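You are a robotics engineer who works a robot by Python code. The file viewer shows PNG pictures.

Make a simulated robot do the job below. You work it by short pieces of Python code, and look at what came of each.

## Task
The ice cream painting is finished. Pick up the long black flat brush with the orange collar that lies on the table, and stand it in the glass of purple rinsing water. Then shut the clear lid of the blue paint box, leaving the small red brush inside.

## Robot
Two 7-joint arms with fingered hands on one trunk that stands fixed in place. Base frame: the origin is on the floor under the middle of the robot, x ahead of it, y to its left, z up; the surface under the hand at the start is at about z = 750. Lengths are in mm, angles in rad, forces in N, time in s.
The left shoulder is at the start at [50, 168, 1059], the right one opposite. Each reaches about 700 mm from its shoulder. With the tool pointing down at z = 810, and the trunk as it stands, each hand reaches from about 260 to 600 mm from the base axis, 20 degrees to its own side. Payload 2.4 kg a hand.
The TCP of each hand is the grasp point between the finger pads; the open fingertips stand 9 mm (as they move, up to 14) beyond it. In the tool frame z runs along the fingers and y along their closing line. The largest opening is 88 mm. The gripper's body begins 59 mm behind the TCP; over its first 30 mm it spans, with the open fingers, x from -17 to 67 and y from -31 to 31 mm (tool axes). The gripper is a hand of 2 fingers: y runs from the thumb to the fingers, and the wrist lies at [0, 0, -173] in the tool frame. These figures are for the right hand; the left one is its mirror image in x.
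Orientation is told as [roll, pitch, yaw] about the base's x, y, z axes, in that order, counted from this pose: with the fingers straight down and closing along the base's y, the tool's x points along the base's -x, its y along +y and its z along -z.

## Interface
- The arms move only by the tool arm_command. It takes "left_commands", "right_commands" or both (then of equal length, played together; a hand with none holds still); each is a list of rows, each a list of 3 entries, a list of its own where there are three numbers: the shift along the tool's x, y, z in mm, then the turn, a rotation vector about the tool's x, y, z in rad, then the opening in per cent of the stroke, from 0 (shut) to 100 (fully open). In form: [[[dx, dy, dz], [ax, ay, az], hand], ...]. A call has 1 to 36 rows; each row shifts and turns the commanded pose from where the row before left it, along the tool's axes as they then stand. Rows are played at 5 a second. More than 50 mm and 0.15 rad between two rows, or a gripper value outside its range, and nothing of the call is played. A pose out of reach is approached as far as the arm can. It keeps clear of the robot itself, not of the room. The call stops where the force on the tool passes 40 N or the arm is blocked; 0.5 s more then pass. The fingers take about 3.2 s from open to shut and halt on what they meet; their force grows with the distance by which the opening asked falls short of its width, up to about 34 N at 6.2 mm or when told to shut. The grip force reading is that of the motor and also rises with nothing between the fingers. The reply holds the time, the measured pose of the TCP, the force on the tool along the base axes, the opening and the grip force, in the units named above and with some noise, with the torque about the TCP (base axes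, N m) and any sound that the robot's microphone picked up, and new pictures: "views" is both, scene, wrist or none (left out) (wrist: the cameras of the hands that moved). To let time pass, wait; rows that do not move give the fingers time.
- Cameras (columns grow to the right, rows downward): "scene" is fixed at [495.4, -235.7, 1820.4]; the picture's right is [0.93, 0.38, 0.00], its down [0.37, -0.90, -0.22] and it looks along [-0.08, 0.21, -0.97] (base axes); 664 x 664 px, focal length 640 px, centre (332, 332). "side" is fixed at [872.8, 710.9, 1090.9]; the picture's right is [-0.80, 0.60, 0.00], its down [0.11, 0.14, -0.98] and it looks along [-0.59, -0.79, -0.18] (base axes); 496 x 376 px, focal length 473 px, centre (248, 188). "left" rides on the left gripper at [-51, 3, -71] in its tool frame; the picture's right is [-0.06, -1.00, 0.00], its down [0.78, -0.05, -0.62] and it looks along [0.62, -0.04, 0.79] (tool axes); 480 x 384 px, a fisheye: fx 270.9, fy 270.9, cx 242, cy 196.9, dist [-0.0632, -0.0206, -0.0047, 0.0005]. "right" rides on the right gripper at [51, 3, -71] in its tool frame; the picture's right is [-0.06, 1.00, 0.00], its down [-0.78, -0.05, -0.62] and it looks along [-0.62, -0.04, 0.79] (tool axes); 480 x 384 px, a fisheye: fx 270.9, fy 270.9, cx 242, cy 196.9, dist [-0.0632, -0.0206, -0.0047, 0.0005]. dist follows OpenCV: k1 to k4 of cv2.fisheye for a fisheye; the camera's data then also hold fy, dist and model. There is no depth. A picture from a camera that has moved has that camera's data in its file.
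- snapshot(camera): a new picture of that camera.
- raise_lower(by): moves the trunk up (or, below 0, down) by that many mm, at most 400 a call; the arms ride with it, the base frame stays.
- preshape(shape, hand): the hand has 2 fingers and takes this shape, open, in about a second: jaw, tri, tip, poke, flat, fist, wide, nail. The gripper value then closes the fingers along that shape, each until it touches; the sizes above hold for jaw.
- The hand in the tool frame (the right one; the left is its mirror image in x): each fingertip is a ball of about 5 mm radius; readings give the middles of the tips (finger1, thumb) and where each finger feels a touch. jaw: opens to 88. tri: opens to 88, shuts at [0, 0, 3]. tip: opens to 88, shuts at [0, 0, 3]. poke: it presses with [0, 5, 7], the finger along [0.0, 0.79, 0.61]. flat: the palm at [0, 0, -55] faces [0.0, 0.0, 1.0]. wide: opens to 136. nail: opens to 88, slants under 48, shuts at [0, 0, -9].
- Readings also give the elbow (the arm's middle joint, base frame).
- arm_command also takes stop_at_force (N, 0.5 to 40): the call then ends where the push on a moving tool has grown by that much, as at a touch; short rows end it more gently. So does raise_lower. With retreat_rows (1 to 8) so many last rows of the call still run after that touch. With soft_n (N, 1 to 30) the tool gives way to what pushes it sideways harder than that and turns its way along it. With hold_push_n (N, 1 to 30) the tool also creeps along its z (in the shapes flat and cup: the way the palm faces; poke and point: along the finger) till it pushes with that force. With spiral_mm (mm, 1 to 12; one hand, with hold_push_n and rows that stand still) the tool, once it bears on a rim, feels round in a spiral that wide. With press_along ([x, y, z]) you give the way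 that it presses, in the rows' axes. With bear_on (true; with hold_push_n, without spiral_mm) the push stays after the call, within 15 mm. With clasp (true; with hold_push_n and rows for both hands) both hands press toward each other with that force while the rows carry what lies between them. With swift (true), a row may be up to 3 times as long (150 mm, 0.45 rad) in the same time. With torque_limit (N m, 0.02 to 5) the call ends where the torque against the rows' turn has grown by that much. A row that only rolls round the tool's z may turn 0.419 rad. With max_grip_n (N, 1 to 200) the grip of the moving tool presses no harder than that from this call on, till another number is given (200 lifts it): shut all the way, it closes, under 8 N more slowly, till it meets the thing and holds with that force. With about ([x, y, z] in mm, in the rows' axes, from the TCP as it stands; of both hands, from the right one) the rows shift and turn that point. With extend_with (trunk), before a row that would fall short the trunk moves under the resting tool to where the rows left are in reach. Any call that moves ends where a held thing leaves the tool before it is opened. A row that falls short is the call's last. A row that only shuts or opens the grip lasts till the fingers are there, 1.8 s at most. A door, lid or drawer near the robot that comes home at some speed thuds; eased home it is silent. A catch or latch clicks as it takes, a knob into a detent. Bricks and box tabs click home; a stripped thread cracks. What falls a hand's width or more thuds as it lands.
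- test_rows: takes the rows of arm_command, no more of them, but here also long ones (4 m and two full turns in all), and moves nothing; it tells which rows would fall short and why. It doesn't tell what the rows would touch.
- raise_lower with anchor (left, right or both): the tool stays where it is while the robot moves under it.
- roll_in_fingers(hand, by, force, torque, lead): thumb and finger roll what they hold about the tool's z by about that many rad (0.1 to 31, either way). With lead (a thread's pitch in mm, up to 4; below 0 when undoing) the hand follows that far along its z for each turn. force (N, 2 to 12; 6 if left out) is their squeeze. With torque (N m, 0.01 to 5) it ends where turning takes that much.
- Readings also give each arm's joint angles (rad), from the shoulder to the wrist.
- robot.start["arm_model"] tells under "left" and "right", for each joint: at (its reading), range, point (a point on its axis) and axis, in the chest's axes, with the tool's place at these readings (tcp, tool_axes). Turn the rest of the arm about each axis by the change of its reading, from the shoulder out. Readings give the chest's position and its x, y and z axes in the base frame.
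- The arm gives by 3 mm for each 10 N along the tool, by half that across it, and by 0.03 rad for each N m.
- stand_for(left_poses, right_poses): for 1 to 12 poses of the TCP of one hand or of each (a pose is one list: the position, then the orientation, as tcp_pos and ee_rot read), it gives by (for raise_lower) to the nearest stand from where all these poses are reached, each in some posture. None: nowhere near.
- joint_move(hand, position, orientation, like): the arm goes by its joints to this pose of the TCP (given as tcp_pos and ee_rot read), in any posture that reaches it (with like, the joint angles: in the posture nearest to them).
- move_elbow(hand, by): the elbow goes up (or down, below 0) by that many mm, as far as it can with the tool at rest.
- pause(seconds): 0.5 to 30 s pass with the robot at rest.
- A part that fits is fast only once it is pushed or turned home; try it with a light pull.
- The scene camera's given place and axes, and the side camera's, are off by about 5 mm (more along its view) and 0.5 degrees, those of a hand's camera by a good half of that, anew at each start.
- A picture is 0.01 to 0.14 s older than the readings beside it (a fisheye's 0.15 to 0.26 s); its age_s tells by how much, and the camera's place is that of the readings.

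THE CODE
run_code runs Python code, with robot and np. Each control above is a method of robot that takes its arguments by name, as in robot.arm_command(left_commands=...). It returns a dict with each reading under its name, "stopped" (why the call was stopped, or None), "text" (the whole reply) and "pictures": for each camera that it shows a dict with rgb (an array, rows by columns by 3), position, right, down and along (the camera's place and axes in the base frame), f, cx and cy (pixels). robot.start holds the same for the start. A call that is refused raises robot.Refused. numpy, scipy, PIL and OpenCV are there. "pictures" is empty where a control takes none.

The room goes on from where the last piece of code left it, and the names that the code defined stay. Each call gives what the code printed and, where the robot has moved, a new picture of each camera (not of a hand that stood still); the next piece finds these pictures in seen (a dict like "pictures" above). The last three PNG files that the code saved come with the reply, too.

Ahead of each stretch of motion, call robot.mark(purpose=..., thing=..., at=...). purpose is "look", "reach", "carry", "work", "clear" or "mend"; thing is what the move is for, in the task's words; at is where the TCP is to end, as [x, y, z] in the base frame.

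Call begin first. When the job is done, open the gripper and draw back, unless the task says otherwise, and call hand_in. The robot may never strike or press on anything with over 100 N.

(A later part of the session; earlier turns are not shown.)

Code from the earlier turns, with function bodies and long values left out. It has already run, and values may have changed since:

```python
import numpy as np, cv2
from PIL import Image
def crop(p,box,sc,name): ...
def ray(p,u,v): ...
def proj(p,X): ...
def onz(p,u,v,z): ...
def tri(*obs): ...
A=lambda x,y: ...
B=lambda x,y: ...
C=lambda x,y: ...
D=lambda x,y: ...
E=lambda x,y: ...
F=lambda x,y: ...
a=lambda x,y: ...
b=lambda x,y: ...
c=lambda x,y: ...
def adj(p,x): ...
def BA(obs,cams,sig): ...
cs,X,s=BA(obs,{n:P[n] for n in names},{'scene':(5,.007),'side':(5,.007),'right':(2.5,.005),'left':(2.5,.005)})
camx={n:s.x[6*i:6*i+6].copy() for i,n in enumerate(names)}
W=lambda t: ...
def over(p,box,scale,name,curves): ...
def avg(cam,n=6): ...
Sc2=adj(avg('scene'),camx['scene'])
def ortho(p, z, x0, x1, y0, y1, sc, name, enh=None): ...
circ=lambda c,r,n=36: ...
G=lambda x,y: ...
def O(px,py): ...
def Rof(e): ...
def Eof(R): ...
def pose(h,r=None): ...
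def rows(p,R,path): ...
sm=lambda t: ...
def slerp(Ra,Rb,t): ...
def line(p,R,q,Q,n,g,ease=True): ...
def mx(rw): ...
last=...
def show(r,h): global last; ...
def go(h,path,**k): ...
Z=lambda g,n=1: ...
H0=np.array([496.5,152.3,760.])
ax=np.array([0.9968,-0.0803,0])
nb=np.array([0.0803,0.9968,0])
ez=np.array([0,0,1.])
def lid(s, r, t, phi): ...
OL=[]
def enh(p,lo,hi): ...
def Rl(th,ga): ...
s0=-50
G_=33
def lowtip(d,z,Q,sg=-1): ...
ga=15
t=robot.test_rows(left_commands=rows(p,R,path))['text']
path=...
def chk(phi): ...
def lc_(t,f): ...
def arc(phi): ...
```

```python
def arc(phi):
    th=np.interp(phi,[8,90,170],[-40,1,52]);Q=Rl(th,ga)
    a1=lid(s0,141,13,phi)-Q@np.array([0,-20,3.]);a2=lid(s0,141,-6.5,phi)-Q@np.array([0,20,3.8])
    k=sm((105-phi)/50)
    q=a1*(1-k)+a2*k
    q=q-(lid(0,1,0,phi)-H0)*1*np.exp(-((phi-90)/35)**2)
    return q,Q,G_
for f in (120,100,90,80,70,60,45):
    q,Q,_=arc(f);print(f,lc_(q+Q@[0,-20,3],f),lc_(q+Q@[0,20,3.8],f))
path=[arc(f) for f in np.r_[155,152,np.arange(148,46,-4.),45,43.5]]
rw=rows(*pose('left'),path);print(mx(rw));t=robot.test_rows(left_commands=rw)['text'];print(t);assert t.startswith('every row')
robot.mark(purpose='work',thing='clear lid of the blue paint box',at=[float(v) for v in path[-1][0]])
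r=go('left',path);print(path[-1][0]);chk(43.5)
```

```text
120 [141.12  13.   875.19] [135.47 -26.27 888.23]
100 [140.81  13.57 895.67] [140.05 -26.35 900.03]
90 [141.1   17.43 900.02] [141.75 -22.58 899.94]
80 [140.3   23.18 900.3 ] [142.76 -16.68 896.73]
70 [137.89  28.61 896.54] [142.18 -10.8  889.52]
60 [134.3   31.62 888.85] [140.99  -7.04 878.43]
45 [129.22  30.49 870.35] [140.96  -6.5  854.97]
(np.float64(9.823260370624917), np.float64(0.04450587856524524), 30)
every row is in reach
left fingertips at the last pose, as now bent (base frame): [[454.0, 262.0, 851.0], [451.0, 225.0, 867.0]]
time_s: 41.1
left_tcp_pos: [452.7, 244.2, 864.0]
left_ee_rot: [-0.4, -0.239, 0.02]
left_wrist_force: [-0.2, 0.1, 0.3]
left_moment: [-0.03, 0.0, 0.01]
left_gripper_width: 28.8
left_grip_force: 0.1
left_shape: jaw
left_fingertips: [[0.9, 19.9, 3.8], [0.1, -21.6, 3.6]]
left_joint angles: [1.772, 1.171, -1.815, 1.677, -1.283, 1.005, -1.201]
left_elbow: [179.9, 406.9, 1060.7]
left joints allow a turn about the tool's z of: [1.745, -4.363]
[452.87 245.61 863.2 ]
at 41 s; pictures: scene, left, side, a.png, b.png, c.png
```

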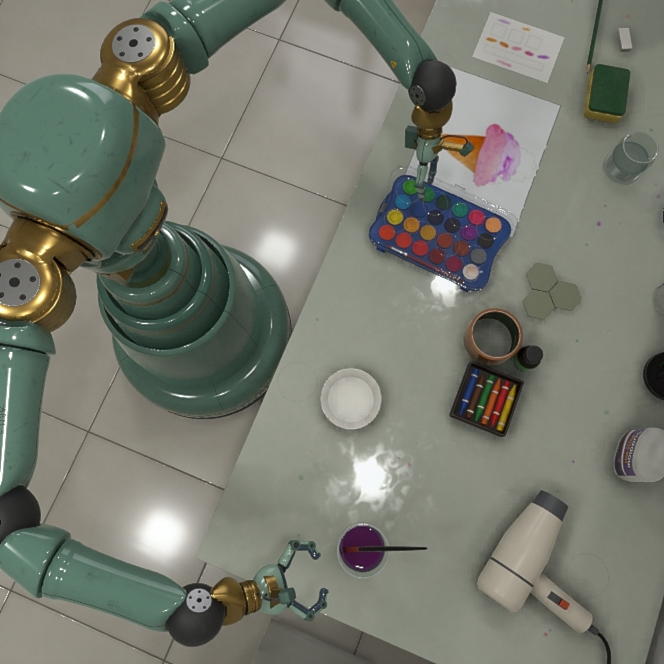

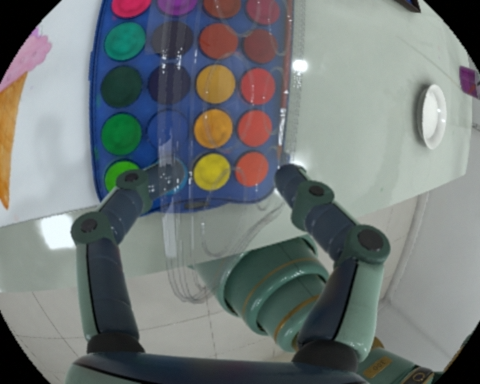

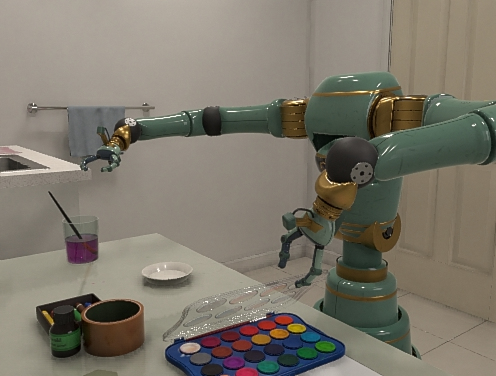

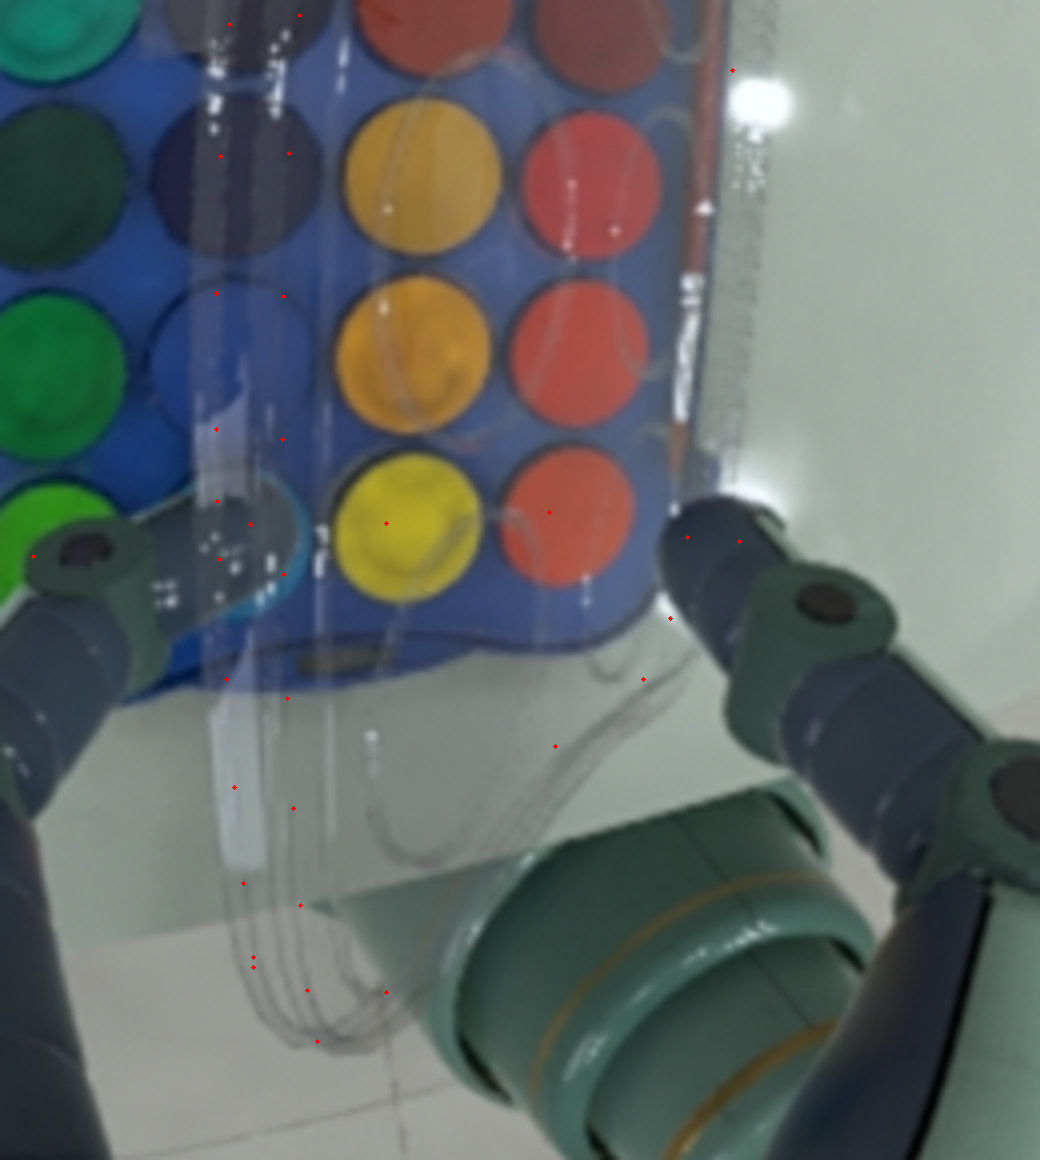

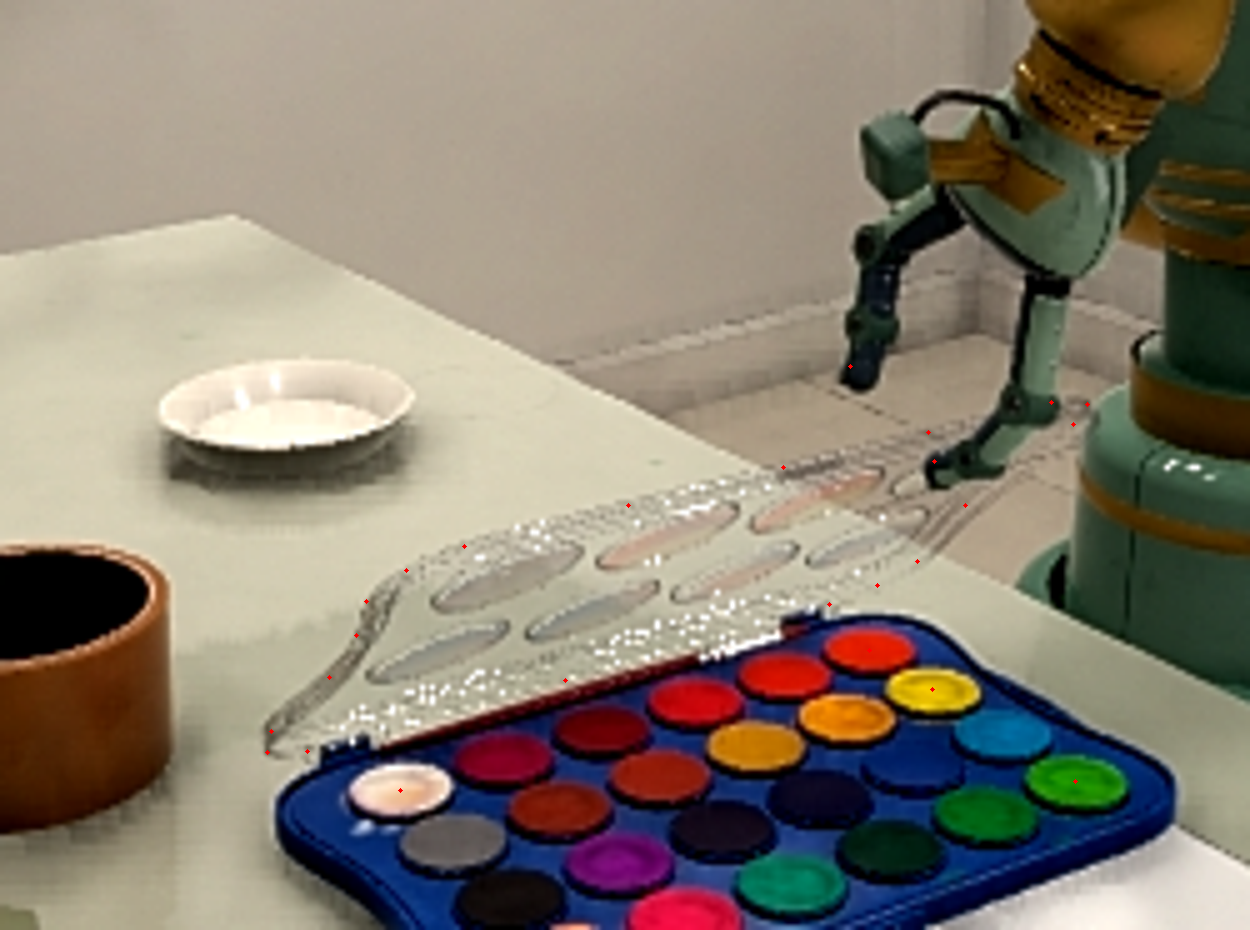

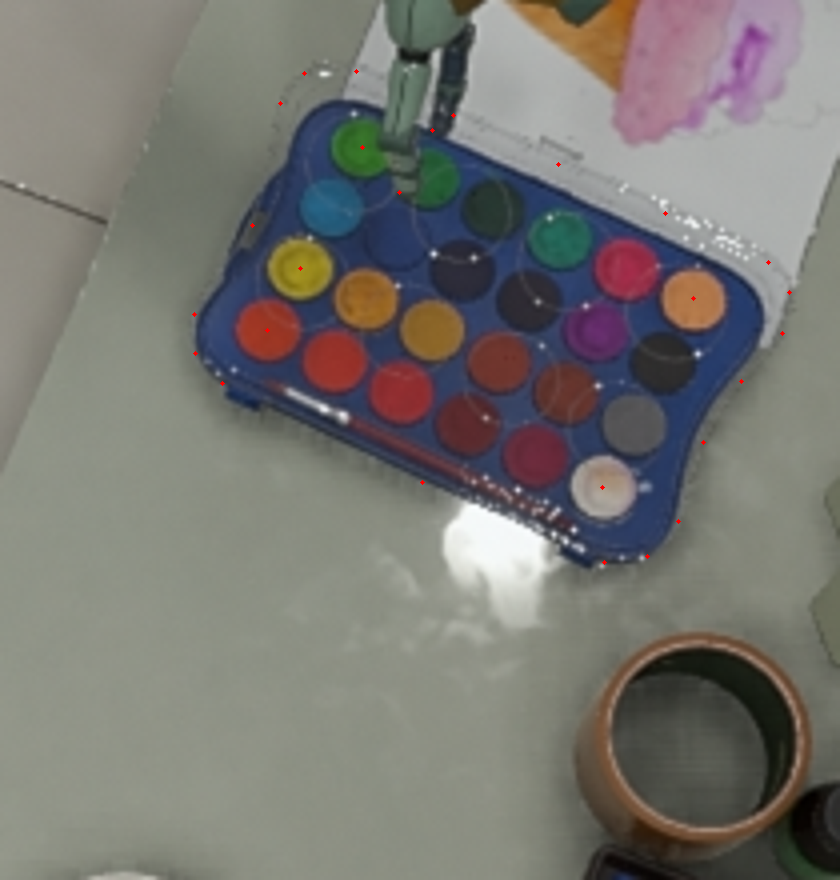

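```python
Q=Rl(-40,ga)
def ftip(d,z,Q,s_=s0):
    t=H0+s_*ax+d*nb;t[2]=z;return t-Q@np.array([0.9,19.9,3.8])
path=[arc(f) for f in (42,39,35,31,27,23,19,15.5,12.5,10,8)]+[(ftip(d,z,Q),Q,G_) for d,z in [(143,770),(146,768.5),(149,768),(152,767.5),(155,767),(158,766.5),(161,766.5),(164,768)]]
rw=rows(*pose('left'),path);print(mx(rw));t=robot.test_rows(left_commands=rw)['text'];print(t);assert t.startswith('every row')
robot.mark(purpose='work',thing='clear lid of the blue paint box',at=[float(v) for v in path[-1][0]])
r=go('left',path);print(path[-1][0]);chk(0)
```

```text
(np.float64(9.629350955291642), np.float64(0.034906558378876074), 19)
every row is in reach
left fingertips at the last pose, as now bent (base frame): [[460.0, 321.0, 766.0], [457.0, 290.0, 793.0]]
time_s: 45.3
left_tcp_pos: [457.7, 308.8, 782.6]
left_ee_rot: [-0.716, -0.204, 0.093]
left_wrist_force: [-0.5, 0.9, 0.0]
left_moment: [0.03, -0.03, -0.06]
left_gripper_width: 28.7
left_grip_force: 0.0
left_shape: jaw
left_fingertips: [[0.9, 19.9, 3.8], [0.1, -21.6, 3.6]]
left_joint angles: [1.361, 1.108, -1.653, 1.131, -0.717, 1.044, -1.922]
left_elbow: [187.3, 398.4, 1006.5]
left joints allow a turn about the tool's z of: [1.047, -5.236]
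heard: click
[458.69 307.11 783.78]
at 45 s; pictures: scene, left, side, a.png, b.png, c.png
```

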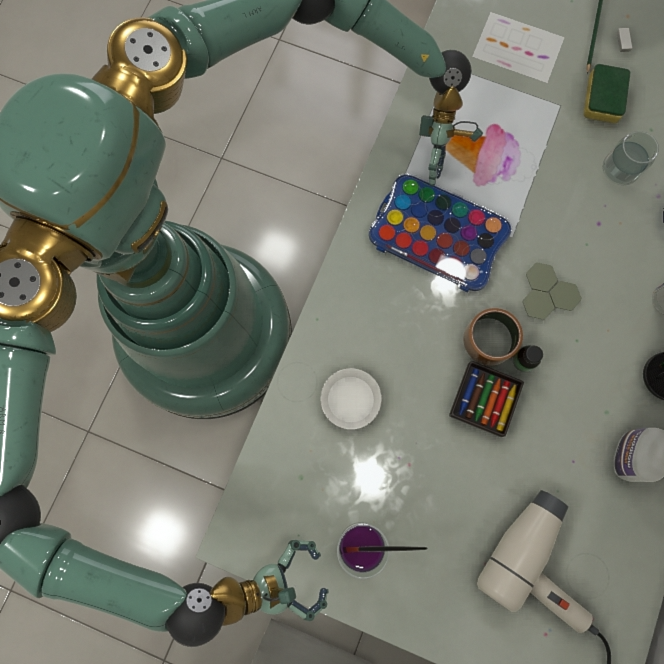

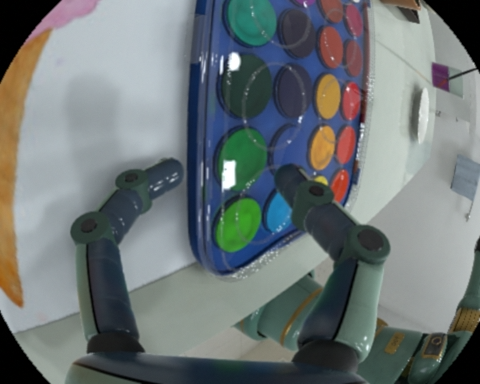

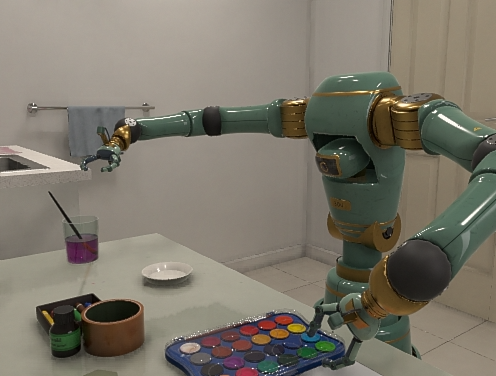

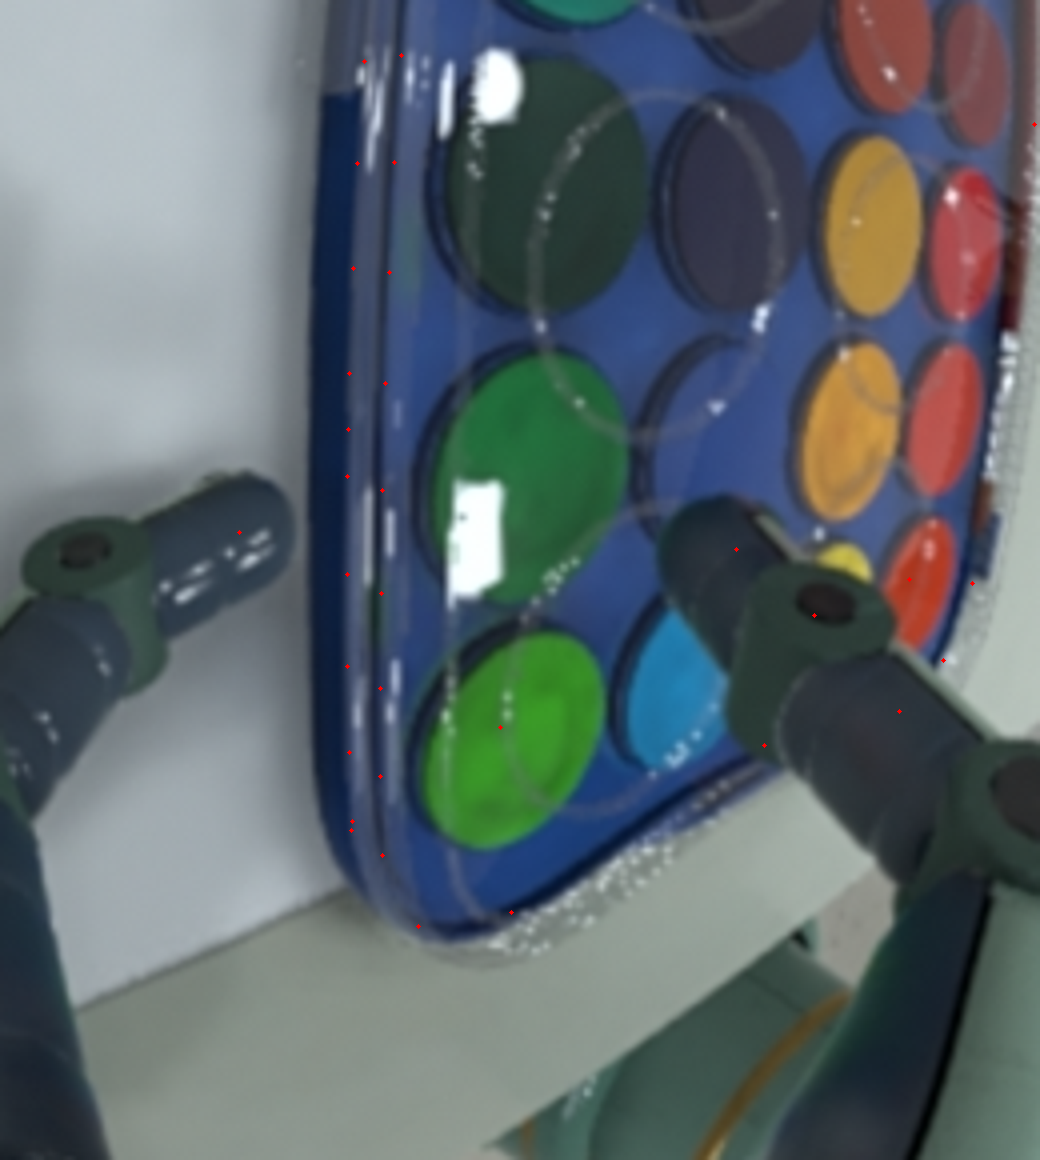

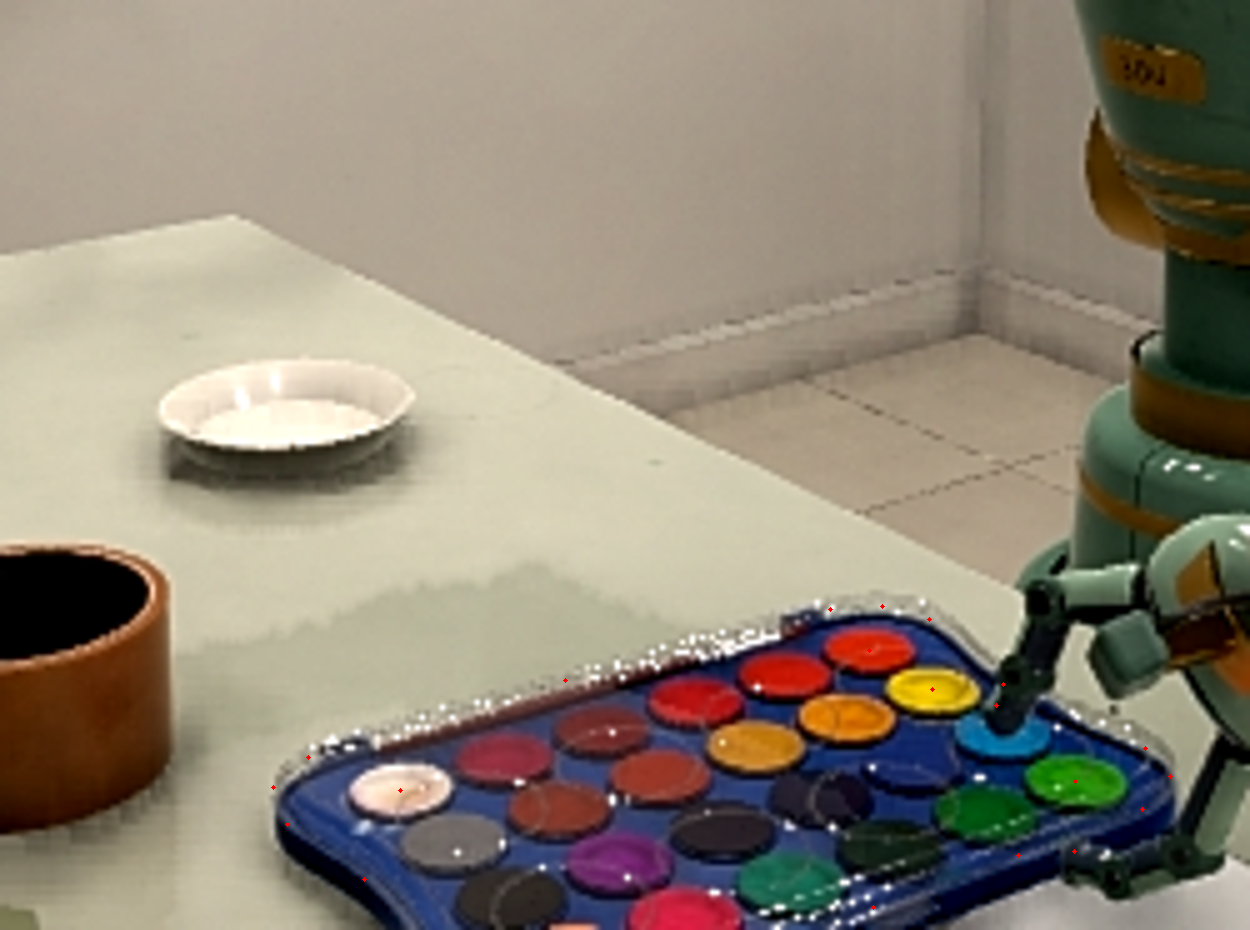

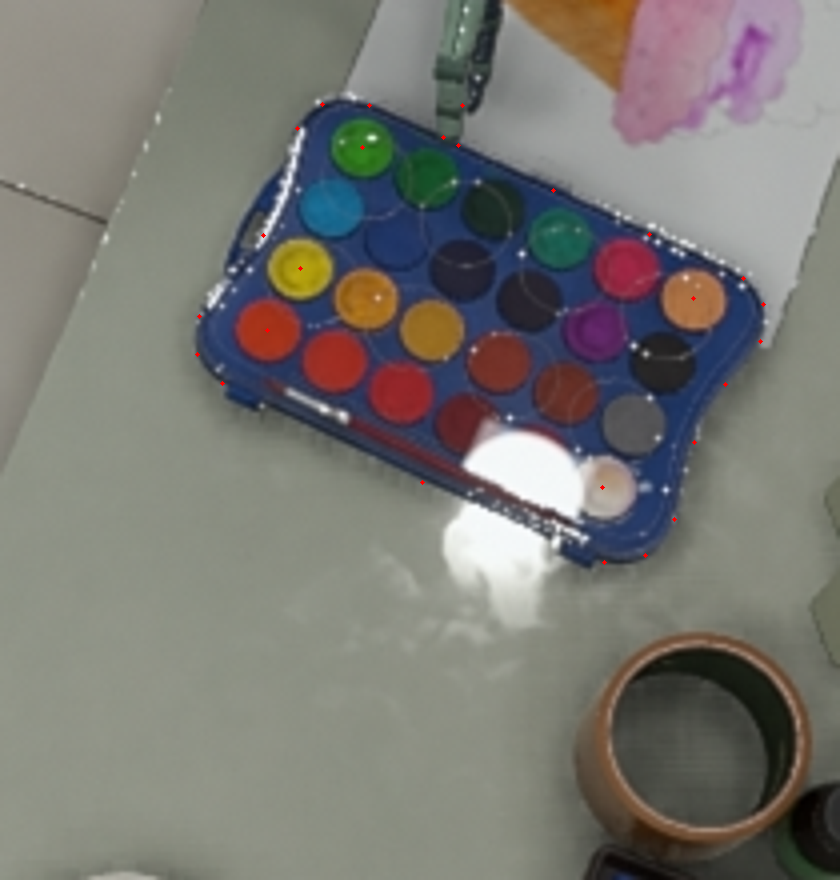

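```python
w0=avg('left',6);sd0=avg('side',6)
crop(enh(w0,10,190),(160,0,300,290),4,'a.png')
crop(enh(sd0,0,170),(240,320,360,376),10,'b.png')
crop(enh(sd0,0,170),(150,315,270,376),10,'c.png')
```

```text
at 45 s; pictures: a.png, b.png, c.png
```

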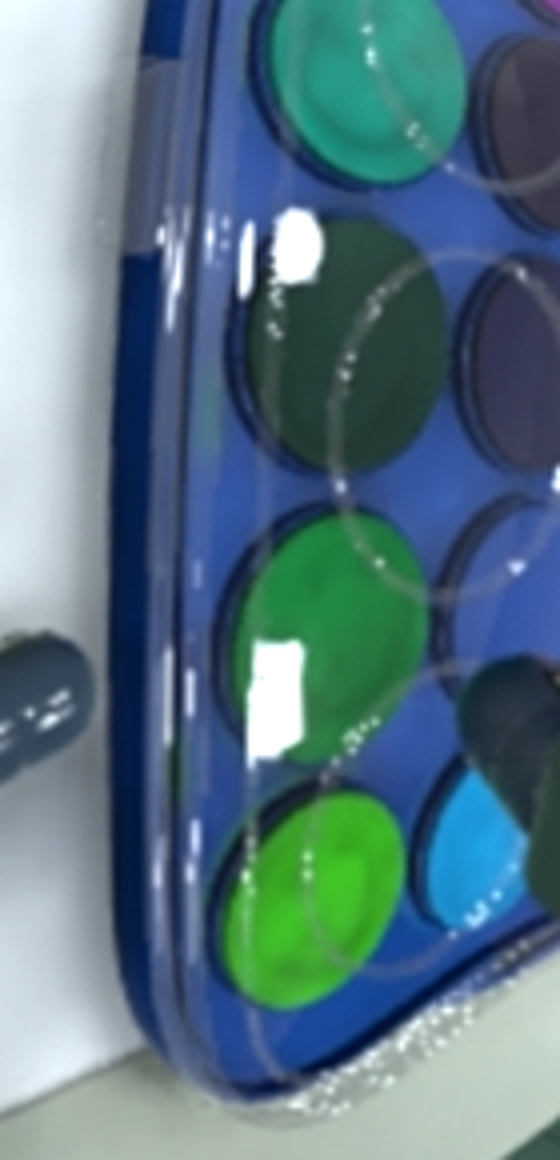

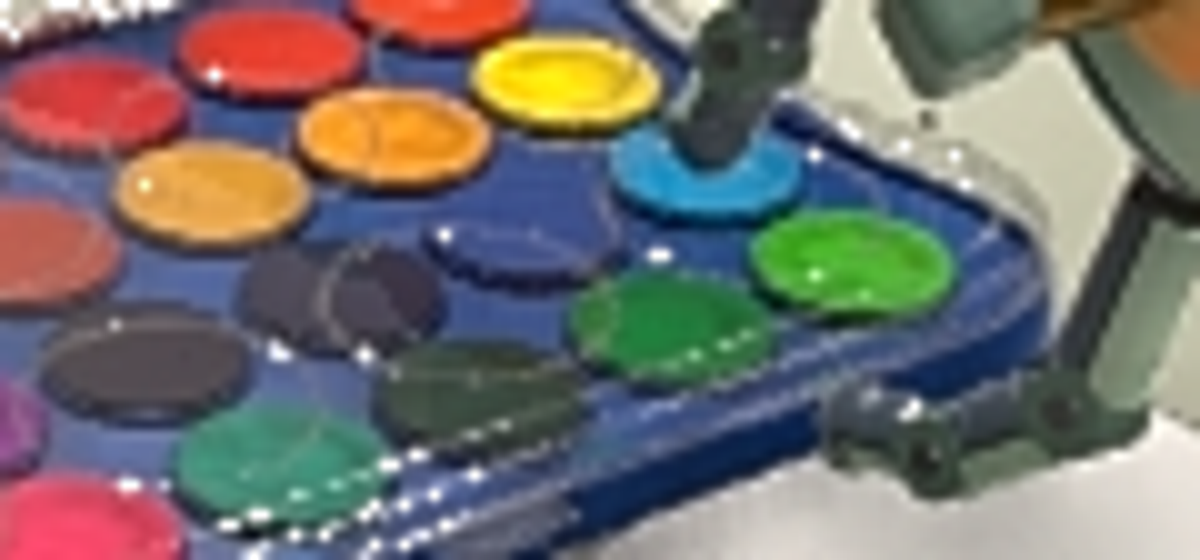

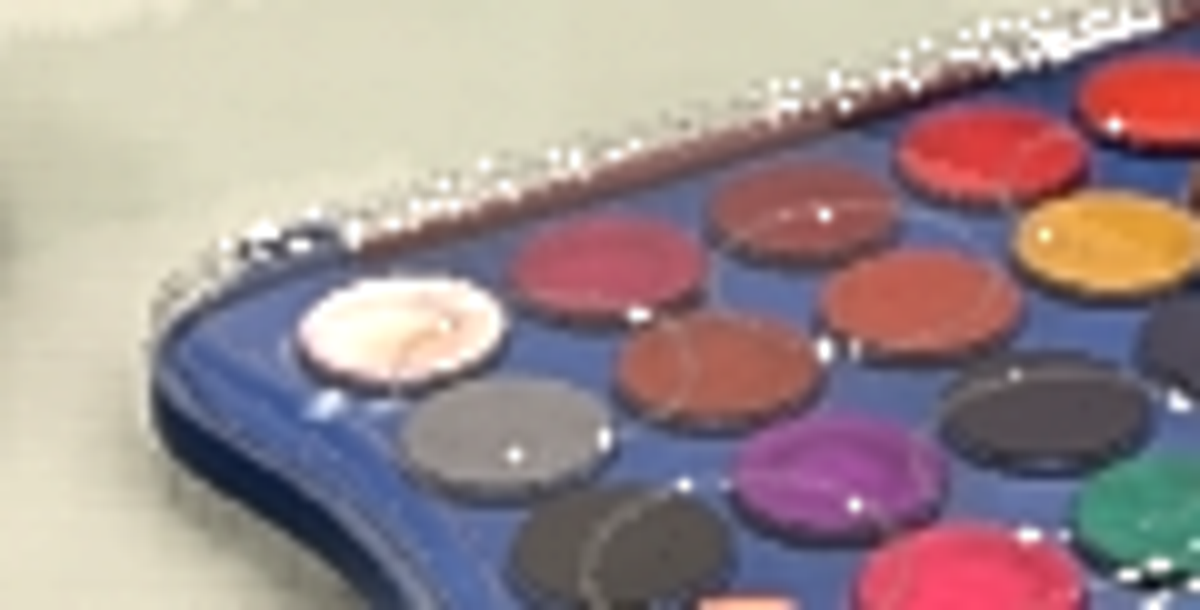

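```python
Qp=Rl(-20,ga);path=[]
for s_,d,z,th in [(-48,165,771,-38),(-41,162,777,-35),(-30,156,781,-30),(-18,149,781,-25),(-8,144,778,-22),(-3,142,775,-20)]:
    Qq=Rl(th,ga);path.append((ftip(d,z,Qq,s_),Qq,G_))
robot.mark(purpose='work',thing='clear lid of the blue paint box',at=[float(v) for v in ftip(142,769,Qp,-3)])
r=go('left',path)
p,R=pose('left')
r=go('left',line(p,R,ftip(142,763,Qp,-3),Qp,10,G_,False),stop_at_force=6)
p,R=pose('left');print([p+R@np.array(t) for t in last['left_fingertips']],r['stopped'])
```

```text
time_s: 46.9
left_tcp_pos: [503.2, 275.3, 786.0]
left_ee_rot: [-0.365, -0.241, 0.01]
left_wrist_force: [0.1, 0.2, -0.7]
left_moment: [-0.02, -0.01, 0.0]
left_gripper_width: 28.7
left_grip_force: 0.1
left_shape: jaw
left_fingertips: [[0.9, 19.9, 3.8], [0.1, -21.6, 3.6]]
left_joint angles: [1.599, 0.944, -1.873, 1.216, -1.119, 0.895, -1.529]
left_elbow: [227.5, 371.1, 1031.4]
left joints allow a turn about the tool's z of: [1.396, -4.712]
time_s: 48.7
left_tcp_pos: [505.5, 275.9, 781.2]
left_ee_rot: [-0.363, -0.247, 0.01]
left_wrist_force: [0.0, -1.1, 3.9]
left_moment: [-0.03, -0.01, 0.01]
left_gripper_width: 27.5
left_grip_force: 0.0
left_shape: jaw
left_fingertips: [[-0.1, 17.0, 3.0], [0.1, -21.6, 3.6]]
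left_touch: [[3.2, 17.4, 9.3], -]
left_joint angles: [1.583, 0.941, -1.868, 1.203, -1.117, 0.888, -1.543]
left_elbow: [229.2, 371.5, 1032.9]
left joints allow a turn about the tool's z of: [1.396, -4.712]
stopped in row 7 (left hand): the force on the tool changed by as much as was asked; the commanded pose now lies on the row's line, as far along as the tool got
[array([507.61, 290.75, 772.65]), array([504.57, 254.42, 785.35])] stopped in row 7 (left hand): the force on the tool changed by as much as was asked; the commanded pose now lies on the row's line, as far along as the tool got
at 49 s; pictures: scene, left, side
```

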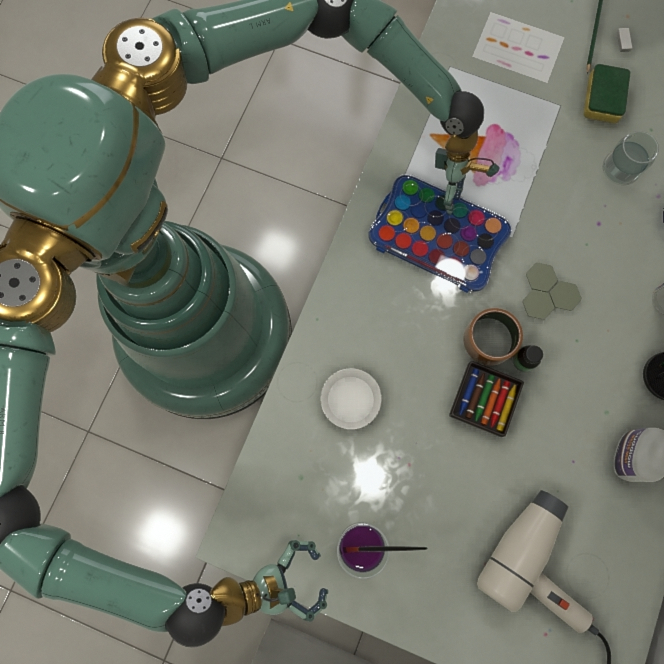

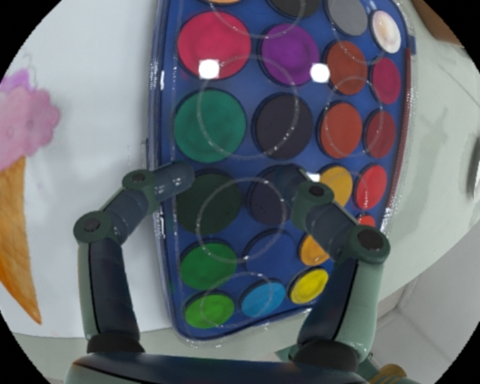

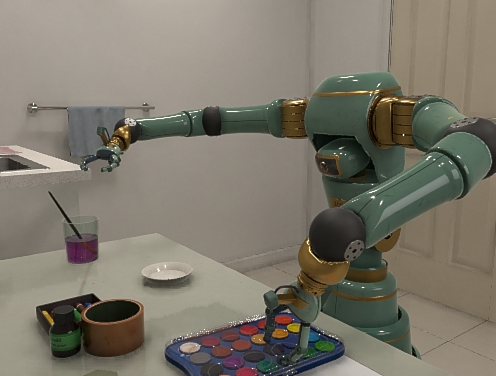

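```python
sd1=avg('side',4)
p,R=pose('left');q=p+np.array([-70,10,140.])
pr,Rr=pose('right')
robot.mark(purpose='clear',thing='clear lid of the blue paint box',at=[float(v) for v in q])
n=12;path=[]
for i in range(1,n+1):
    t=i/n;x=p+(q-p)*sm((t-0.15)/0.85);x[2]=p[2]+(q[2]-p[2])*sm(t)
    path.append((x,R,G_ if i<4 else 100))
r=robot.arm_command(left_commands=rows(p,R,path),right_commands=Z(100,n));last={**last,**r};print(r['text'])
sd2=avg('side',4);sc2=avg('scene',3)
im=np.vstack([enh(x,0,170)['rgb'][305:376,155:355] for x in (sd0,sd1,sd2)])
Image.fromarray(im).resize((1000,im.shape[0]*5),Image.BICUBIC).save('a.png')
Image.fromarray(np.hstack([Sc2['rgb'][:,300:],sc2['rgb'][:,300:]])).resize((1092,996),Image.BICUBIC).save('b.png')
crop(sd2,(30,175,130,275),7,'c.png')
```

```text
time_s: 52.2
left_tcp_pos: [433.5, 287.0, 921.1]
left_ee_rot: [-0.365, -0.245, 0.012]
left_wrist_force: [-0.3, -0.3, -0.4]
left_moment: [0.02, 0.0, -0.02]
left_gripper_width: 87.9
left_grip_force: 0.0
left_shape: jaw
left_fingertips: [[0.3, 48.6, 3.1], [-0.3, -49.1, 2.7]]
left_joint angles: [1.93, 1.292, -1.789, 1.698, -1.251, 1.215, -1.251]
left_elbow: [149.6, 418.1, 1076.6]
right_tcp_pos: [522.3, -346.4, 942.3]
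right_ee_rot: [-0.003, 1.077, -2.527]
right_wrist_force: [0.2, -0.4, 0.4]
right_moment: [0.03, -0.02, -0.02]
right_gripper_width: 86.7
right_grip_force: 0.0
right_shape: nail
right_fingertips: [[0.5, 49.0, 2.6], [0.8, -50.4, 2.6]]
right_joint angles: [1.532, 1.316, -1.482, 1.379, 2.386, -0.675, 0.565]
right_elbow: [141.9, -424.7, 1049.8]
left joints allow a turn about the tool's z of: [1.745, -4.189]
right joints allow a turn about the tool's z of: [2.618, -3.665]
trunk travel left (down, up): [-289.0, 561.0]
chest position: [33.8, -0.6, 1060.4]
chest axes: [[0.9922, 0.0, -0.1243], [0.0, 1.0, 0.0002], [0.1243, -0.0002, 0.9922]]
at 52 s; pictures: scene, right, left, side, a.png, b.png, c.png
```

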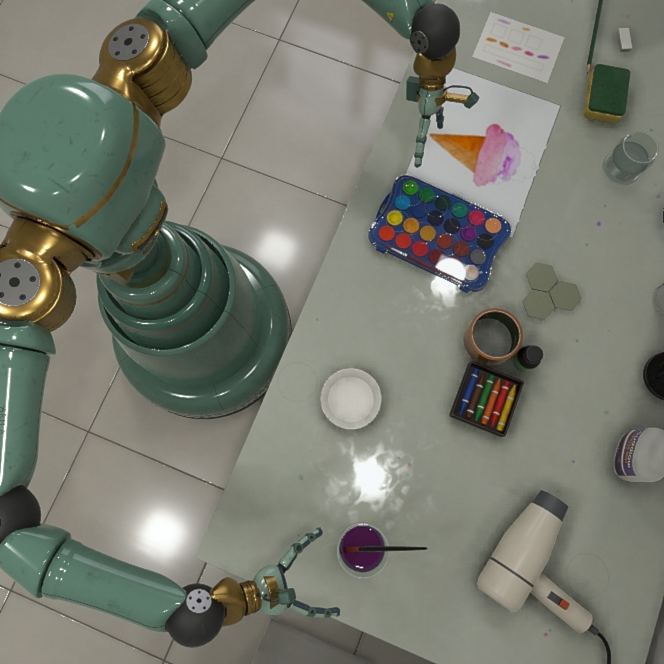

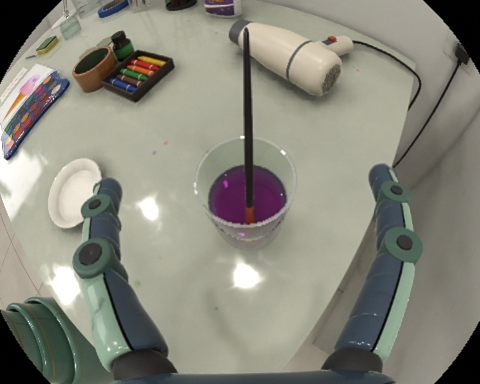

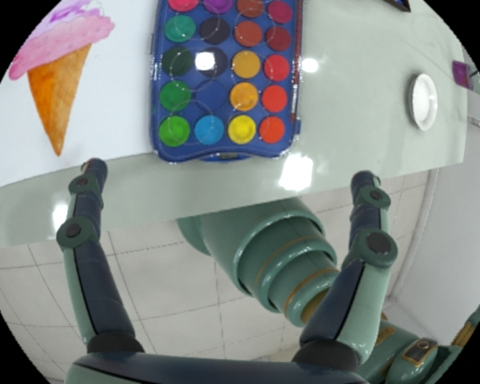

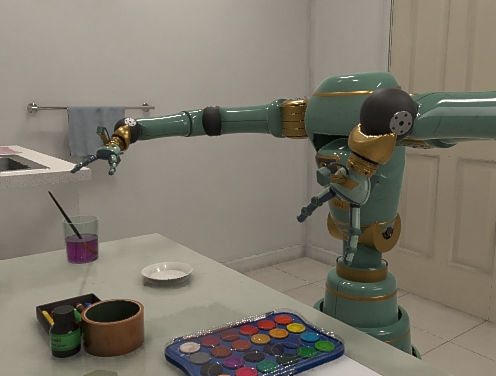

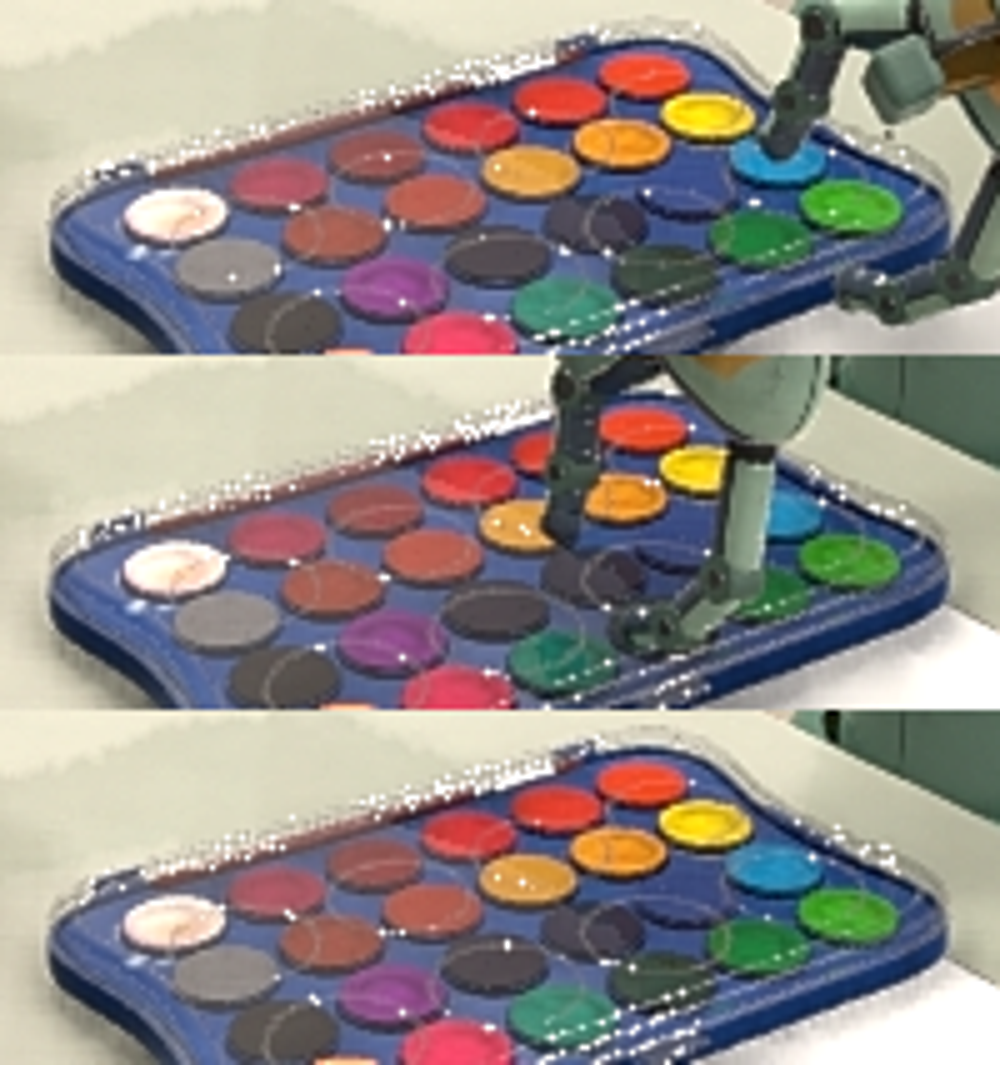

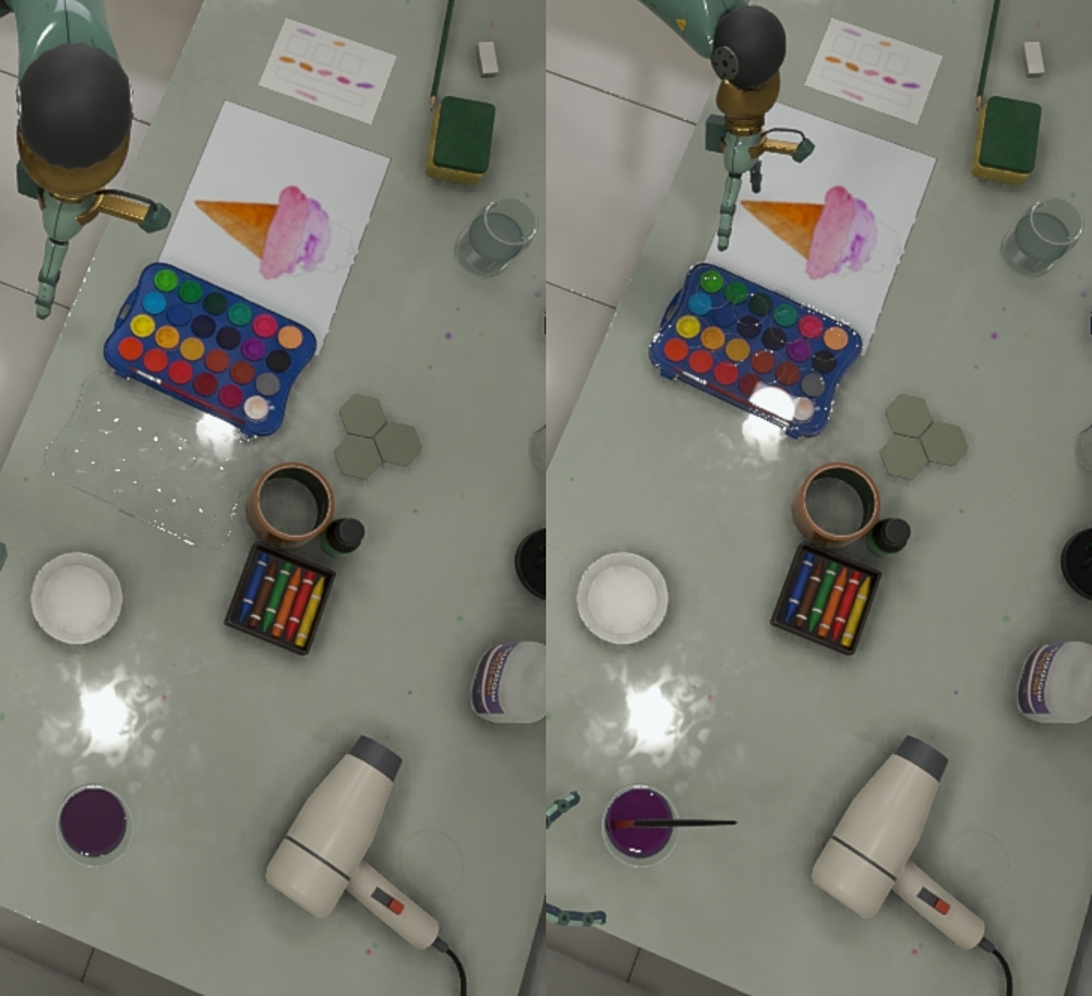

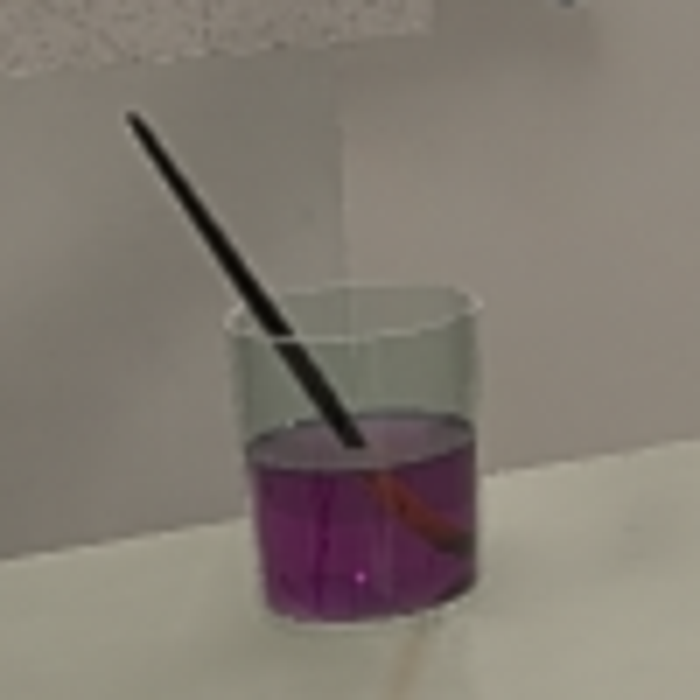

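Request:
hand_in()

```text
Handed in.
```

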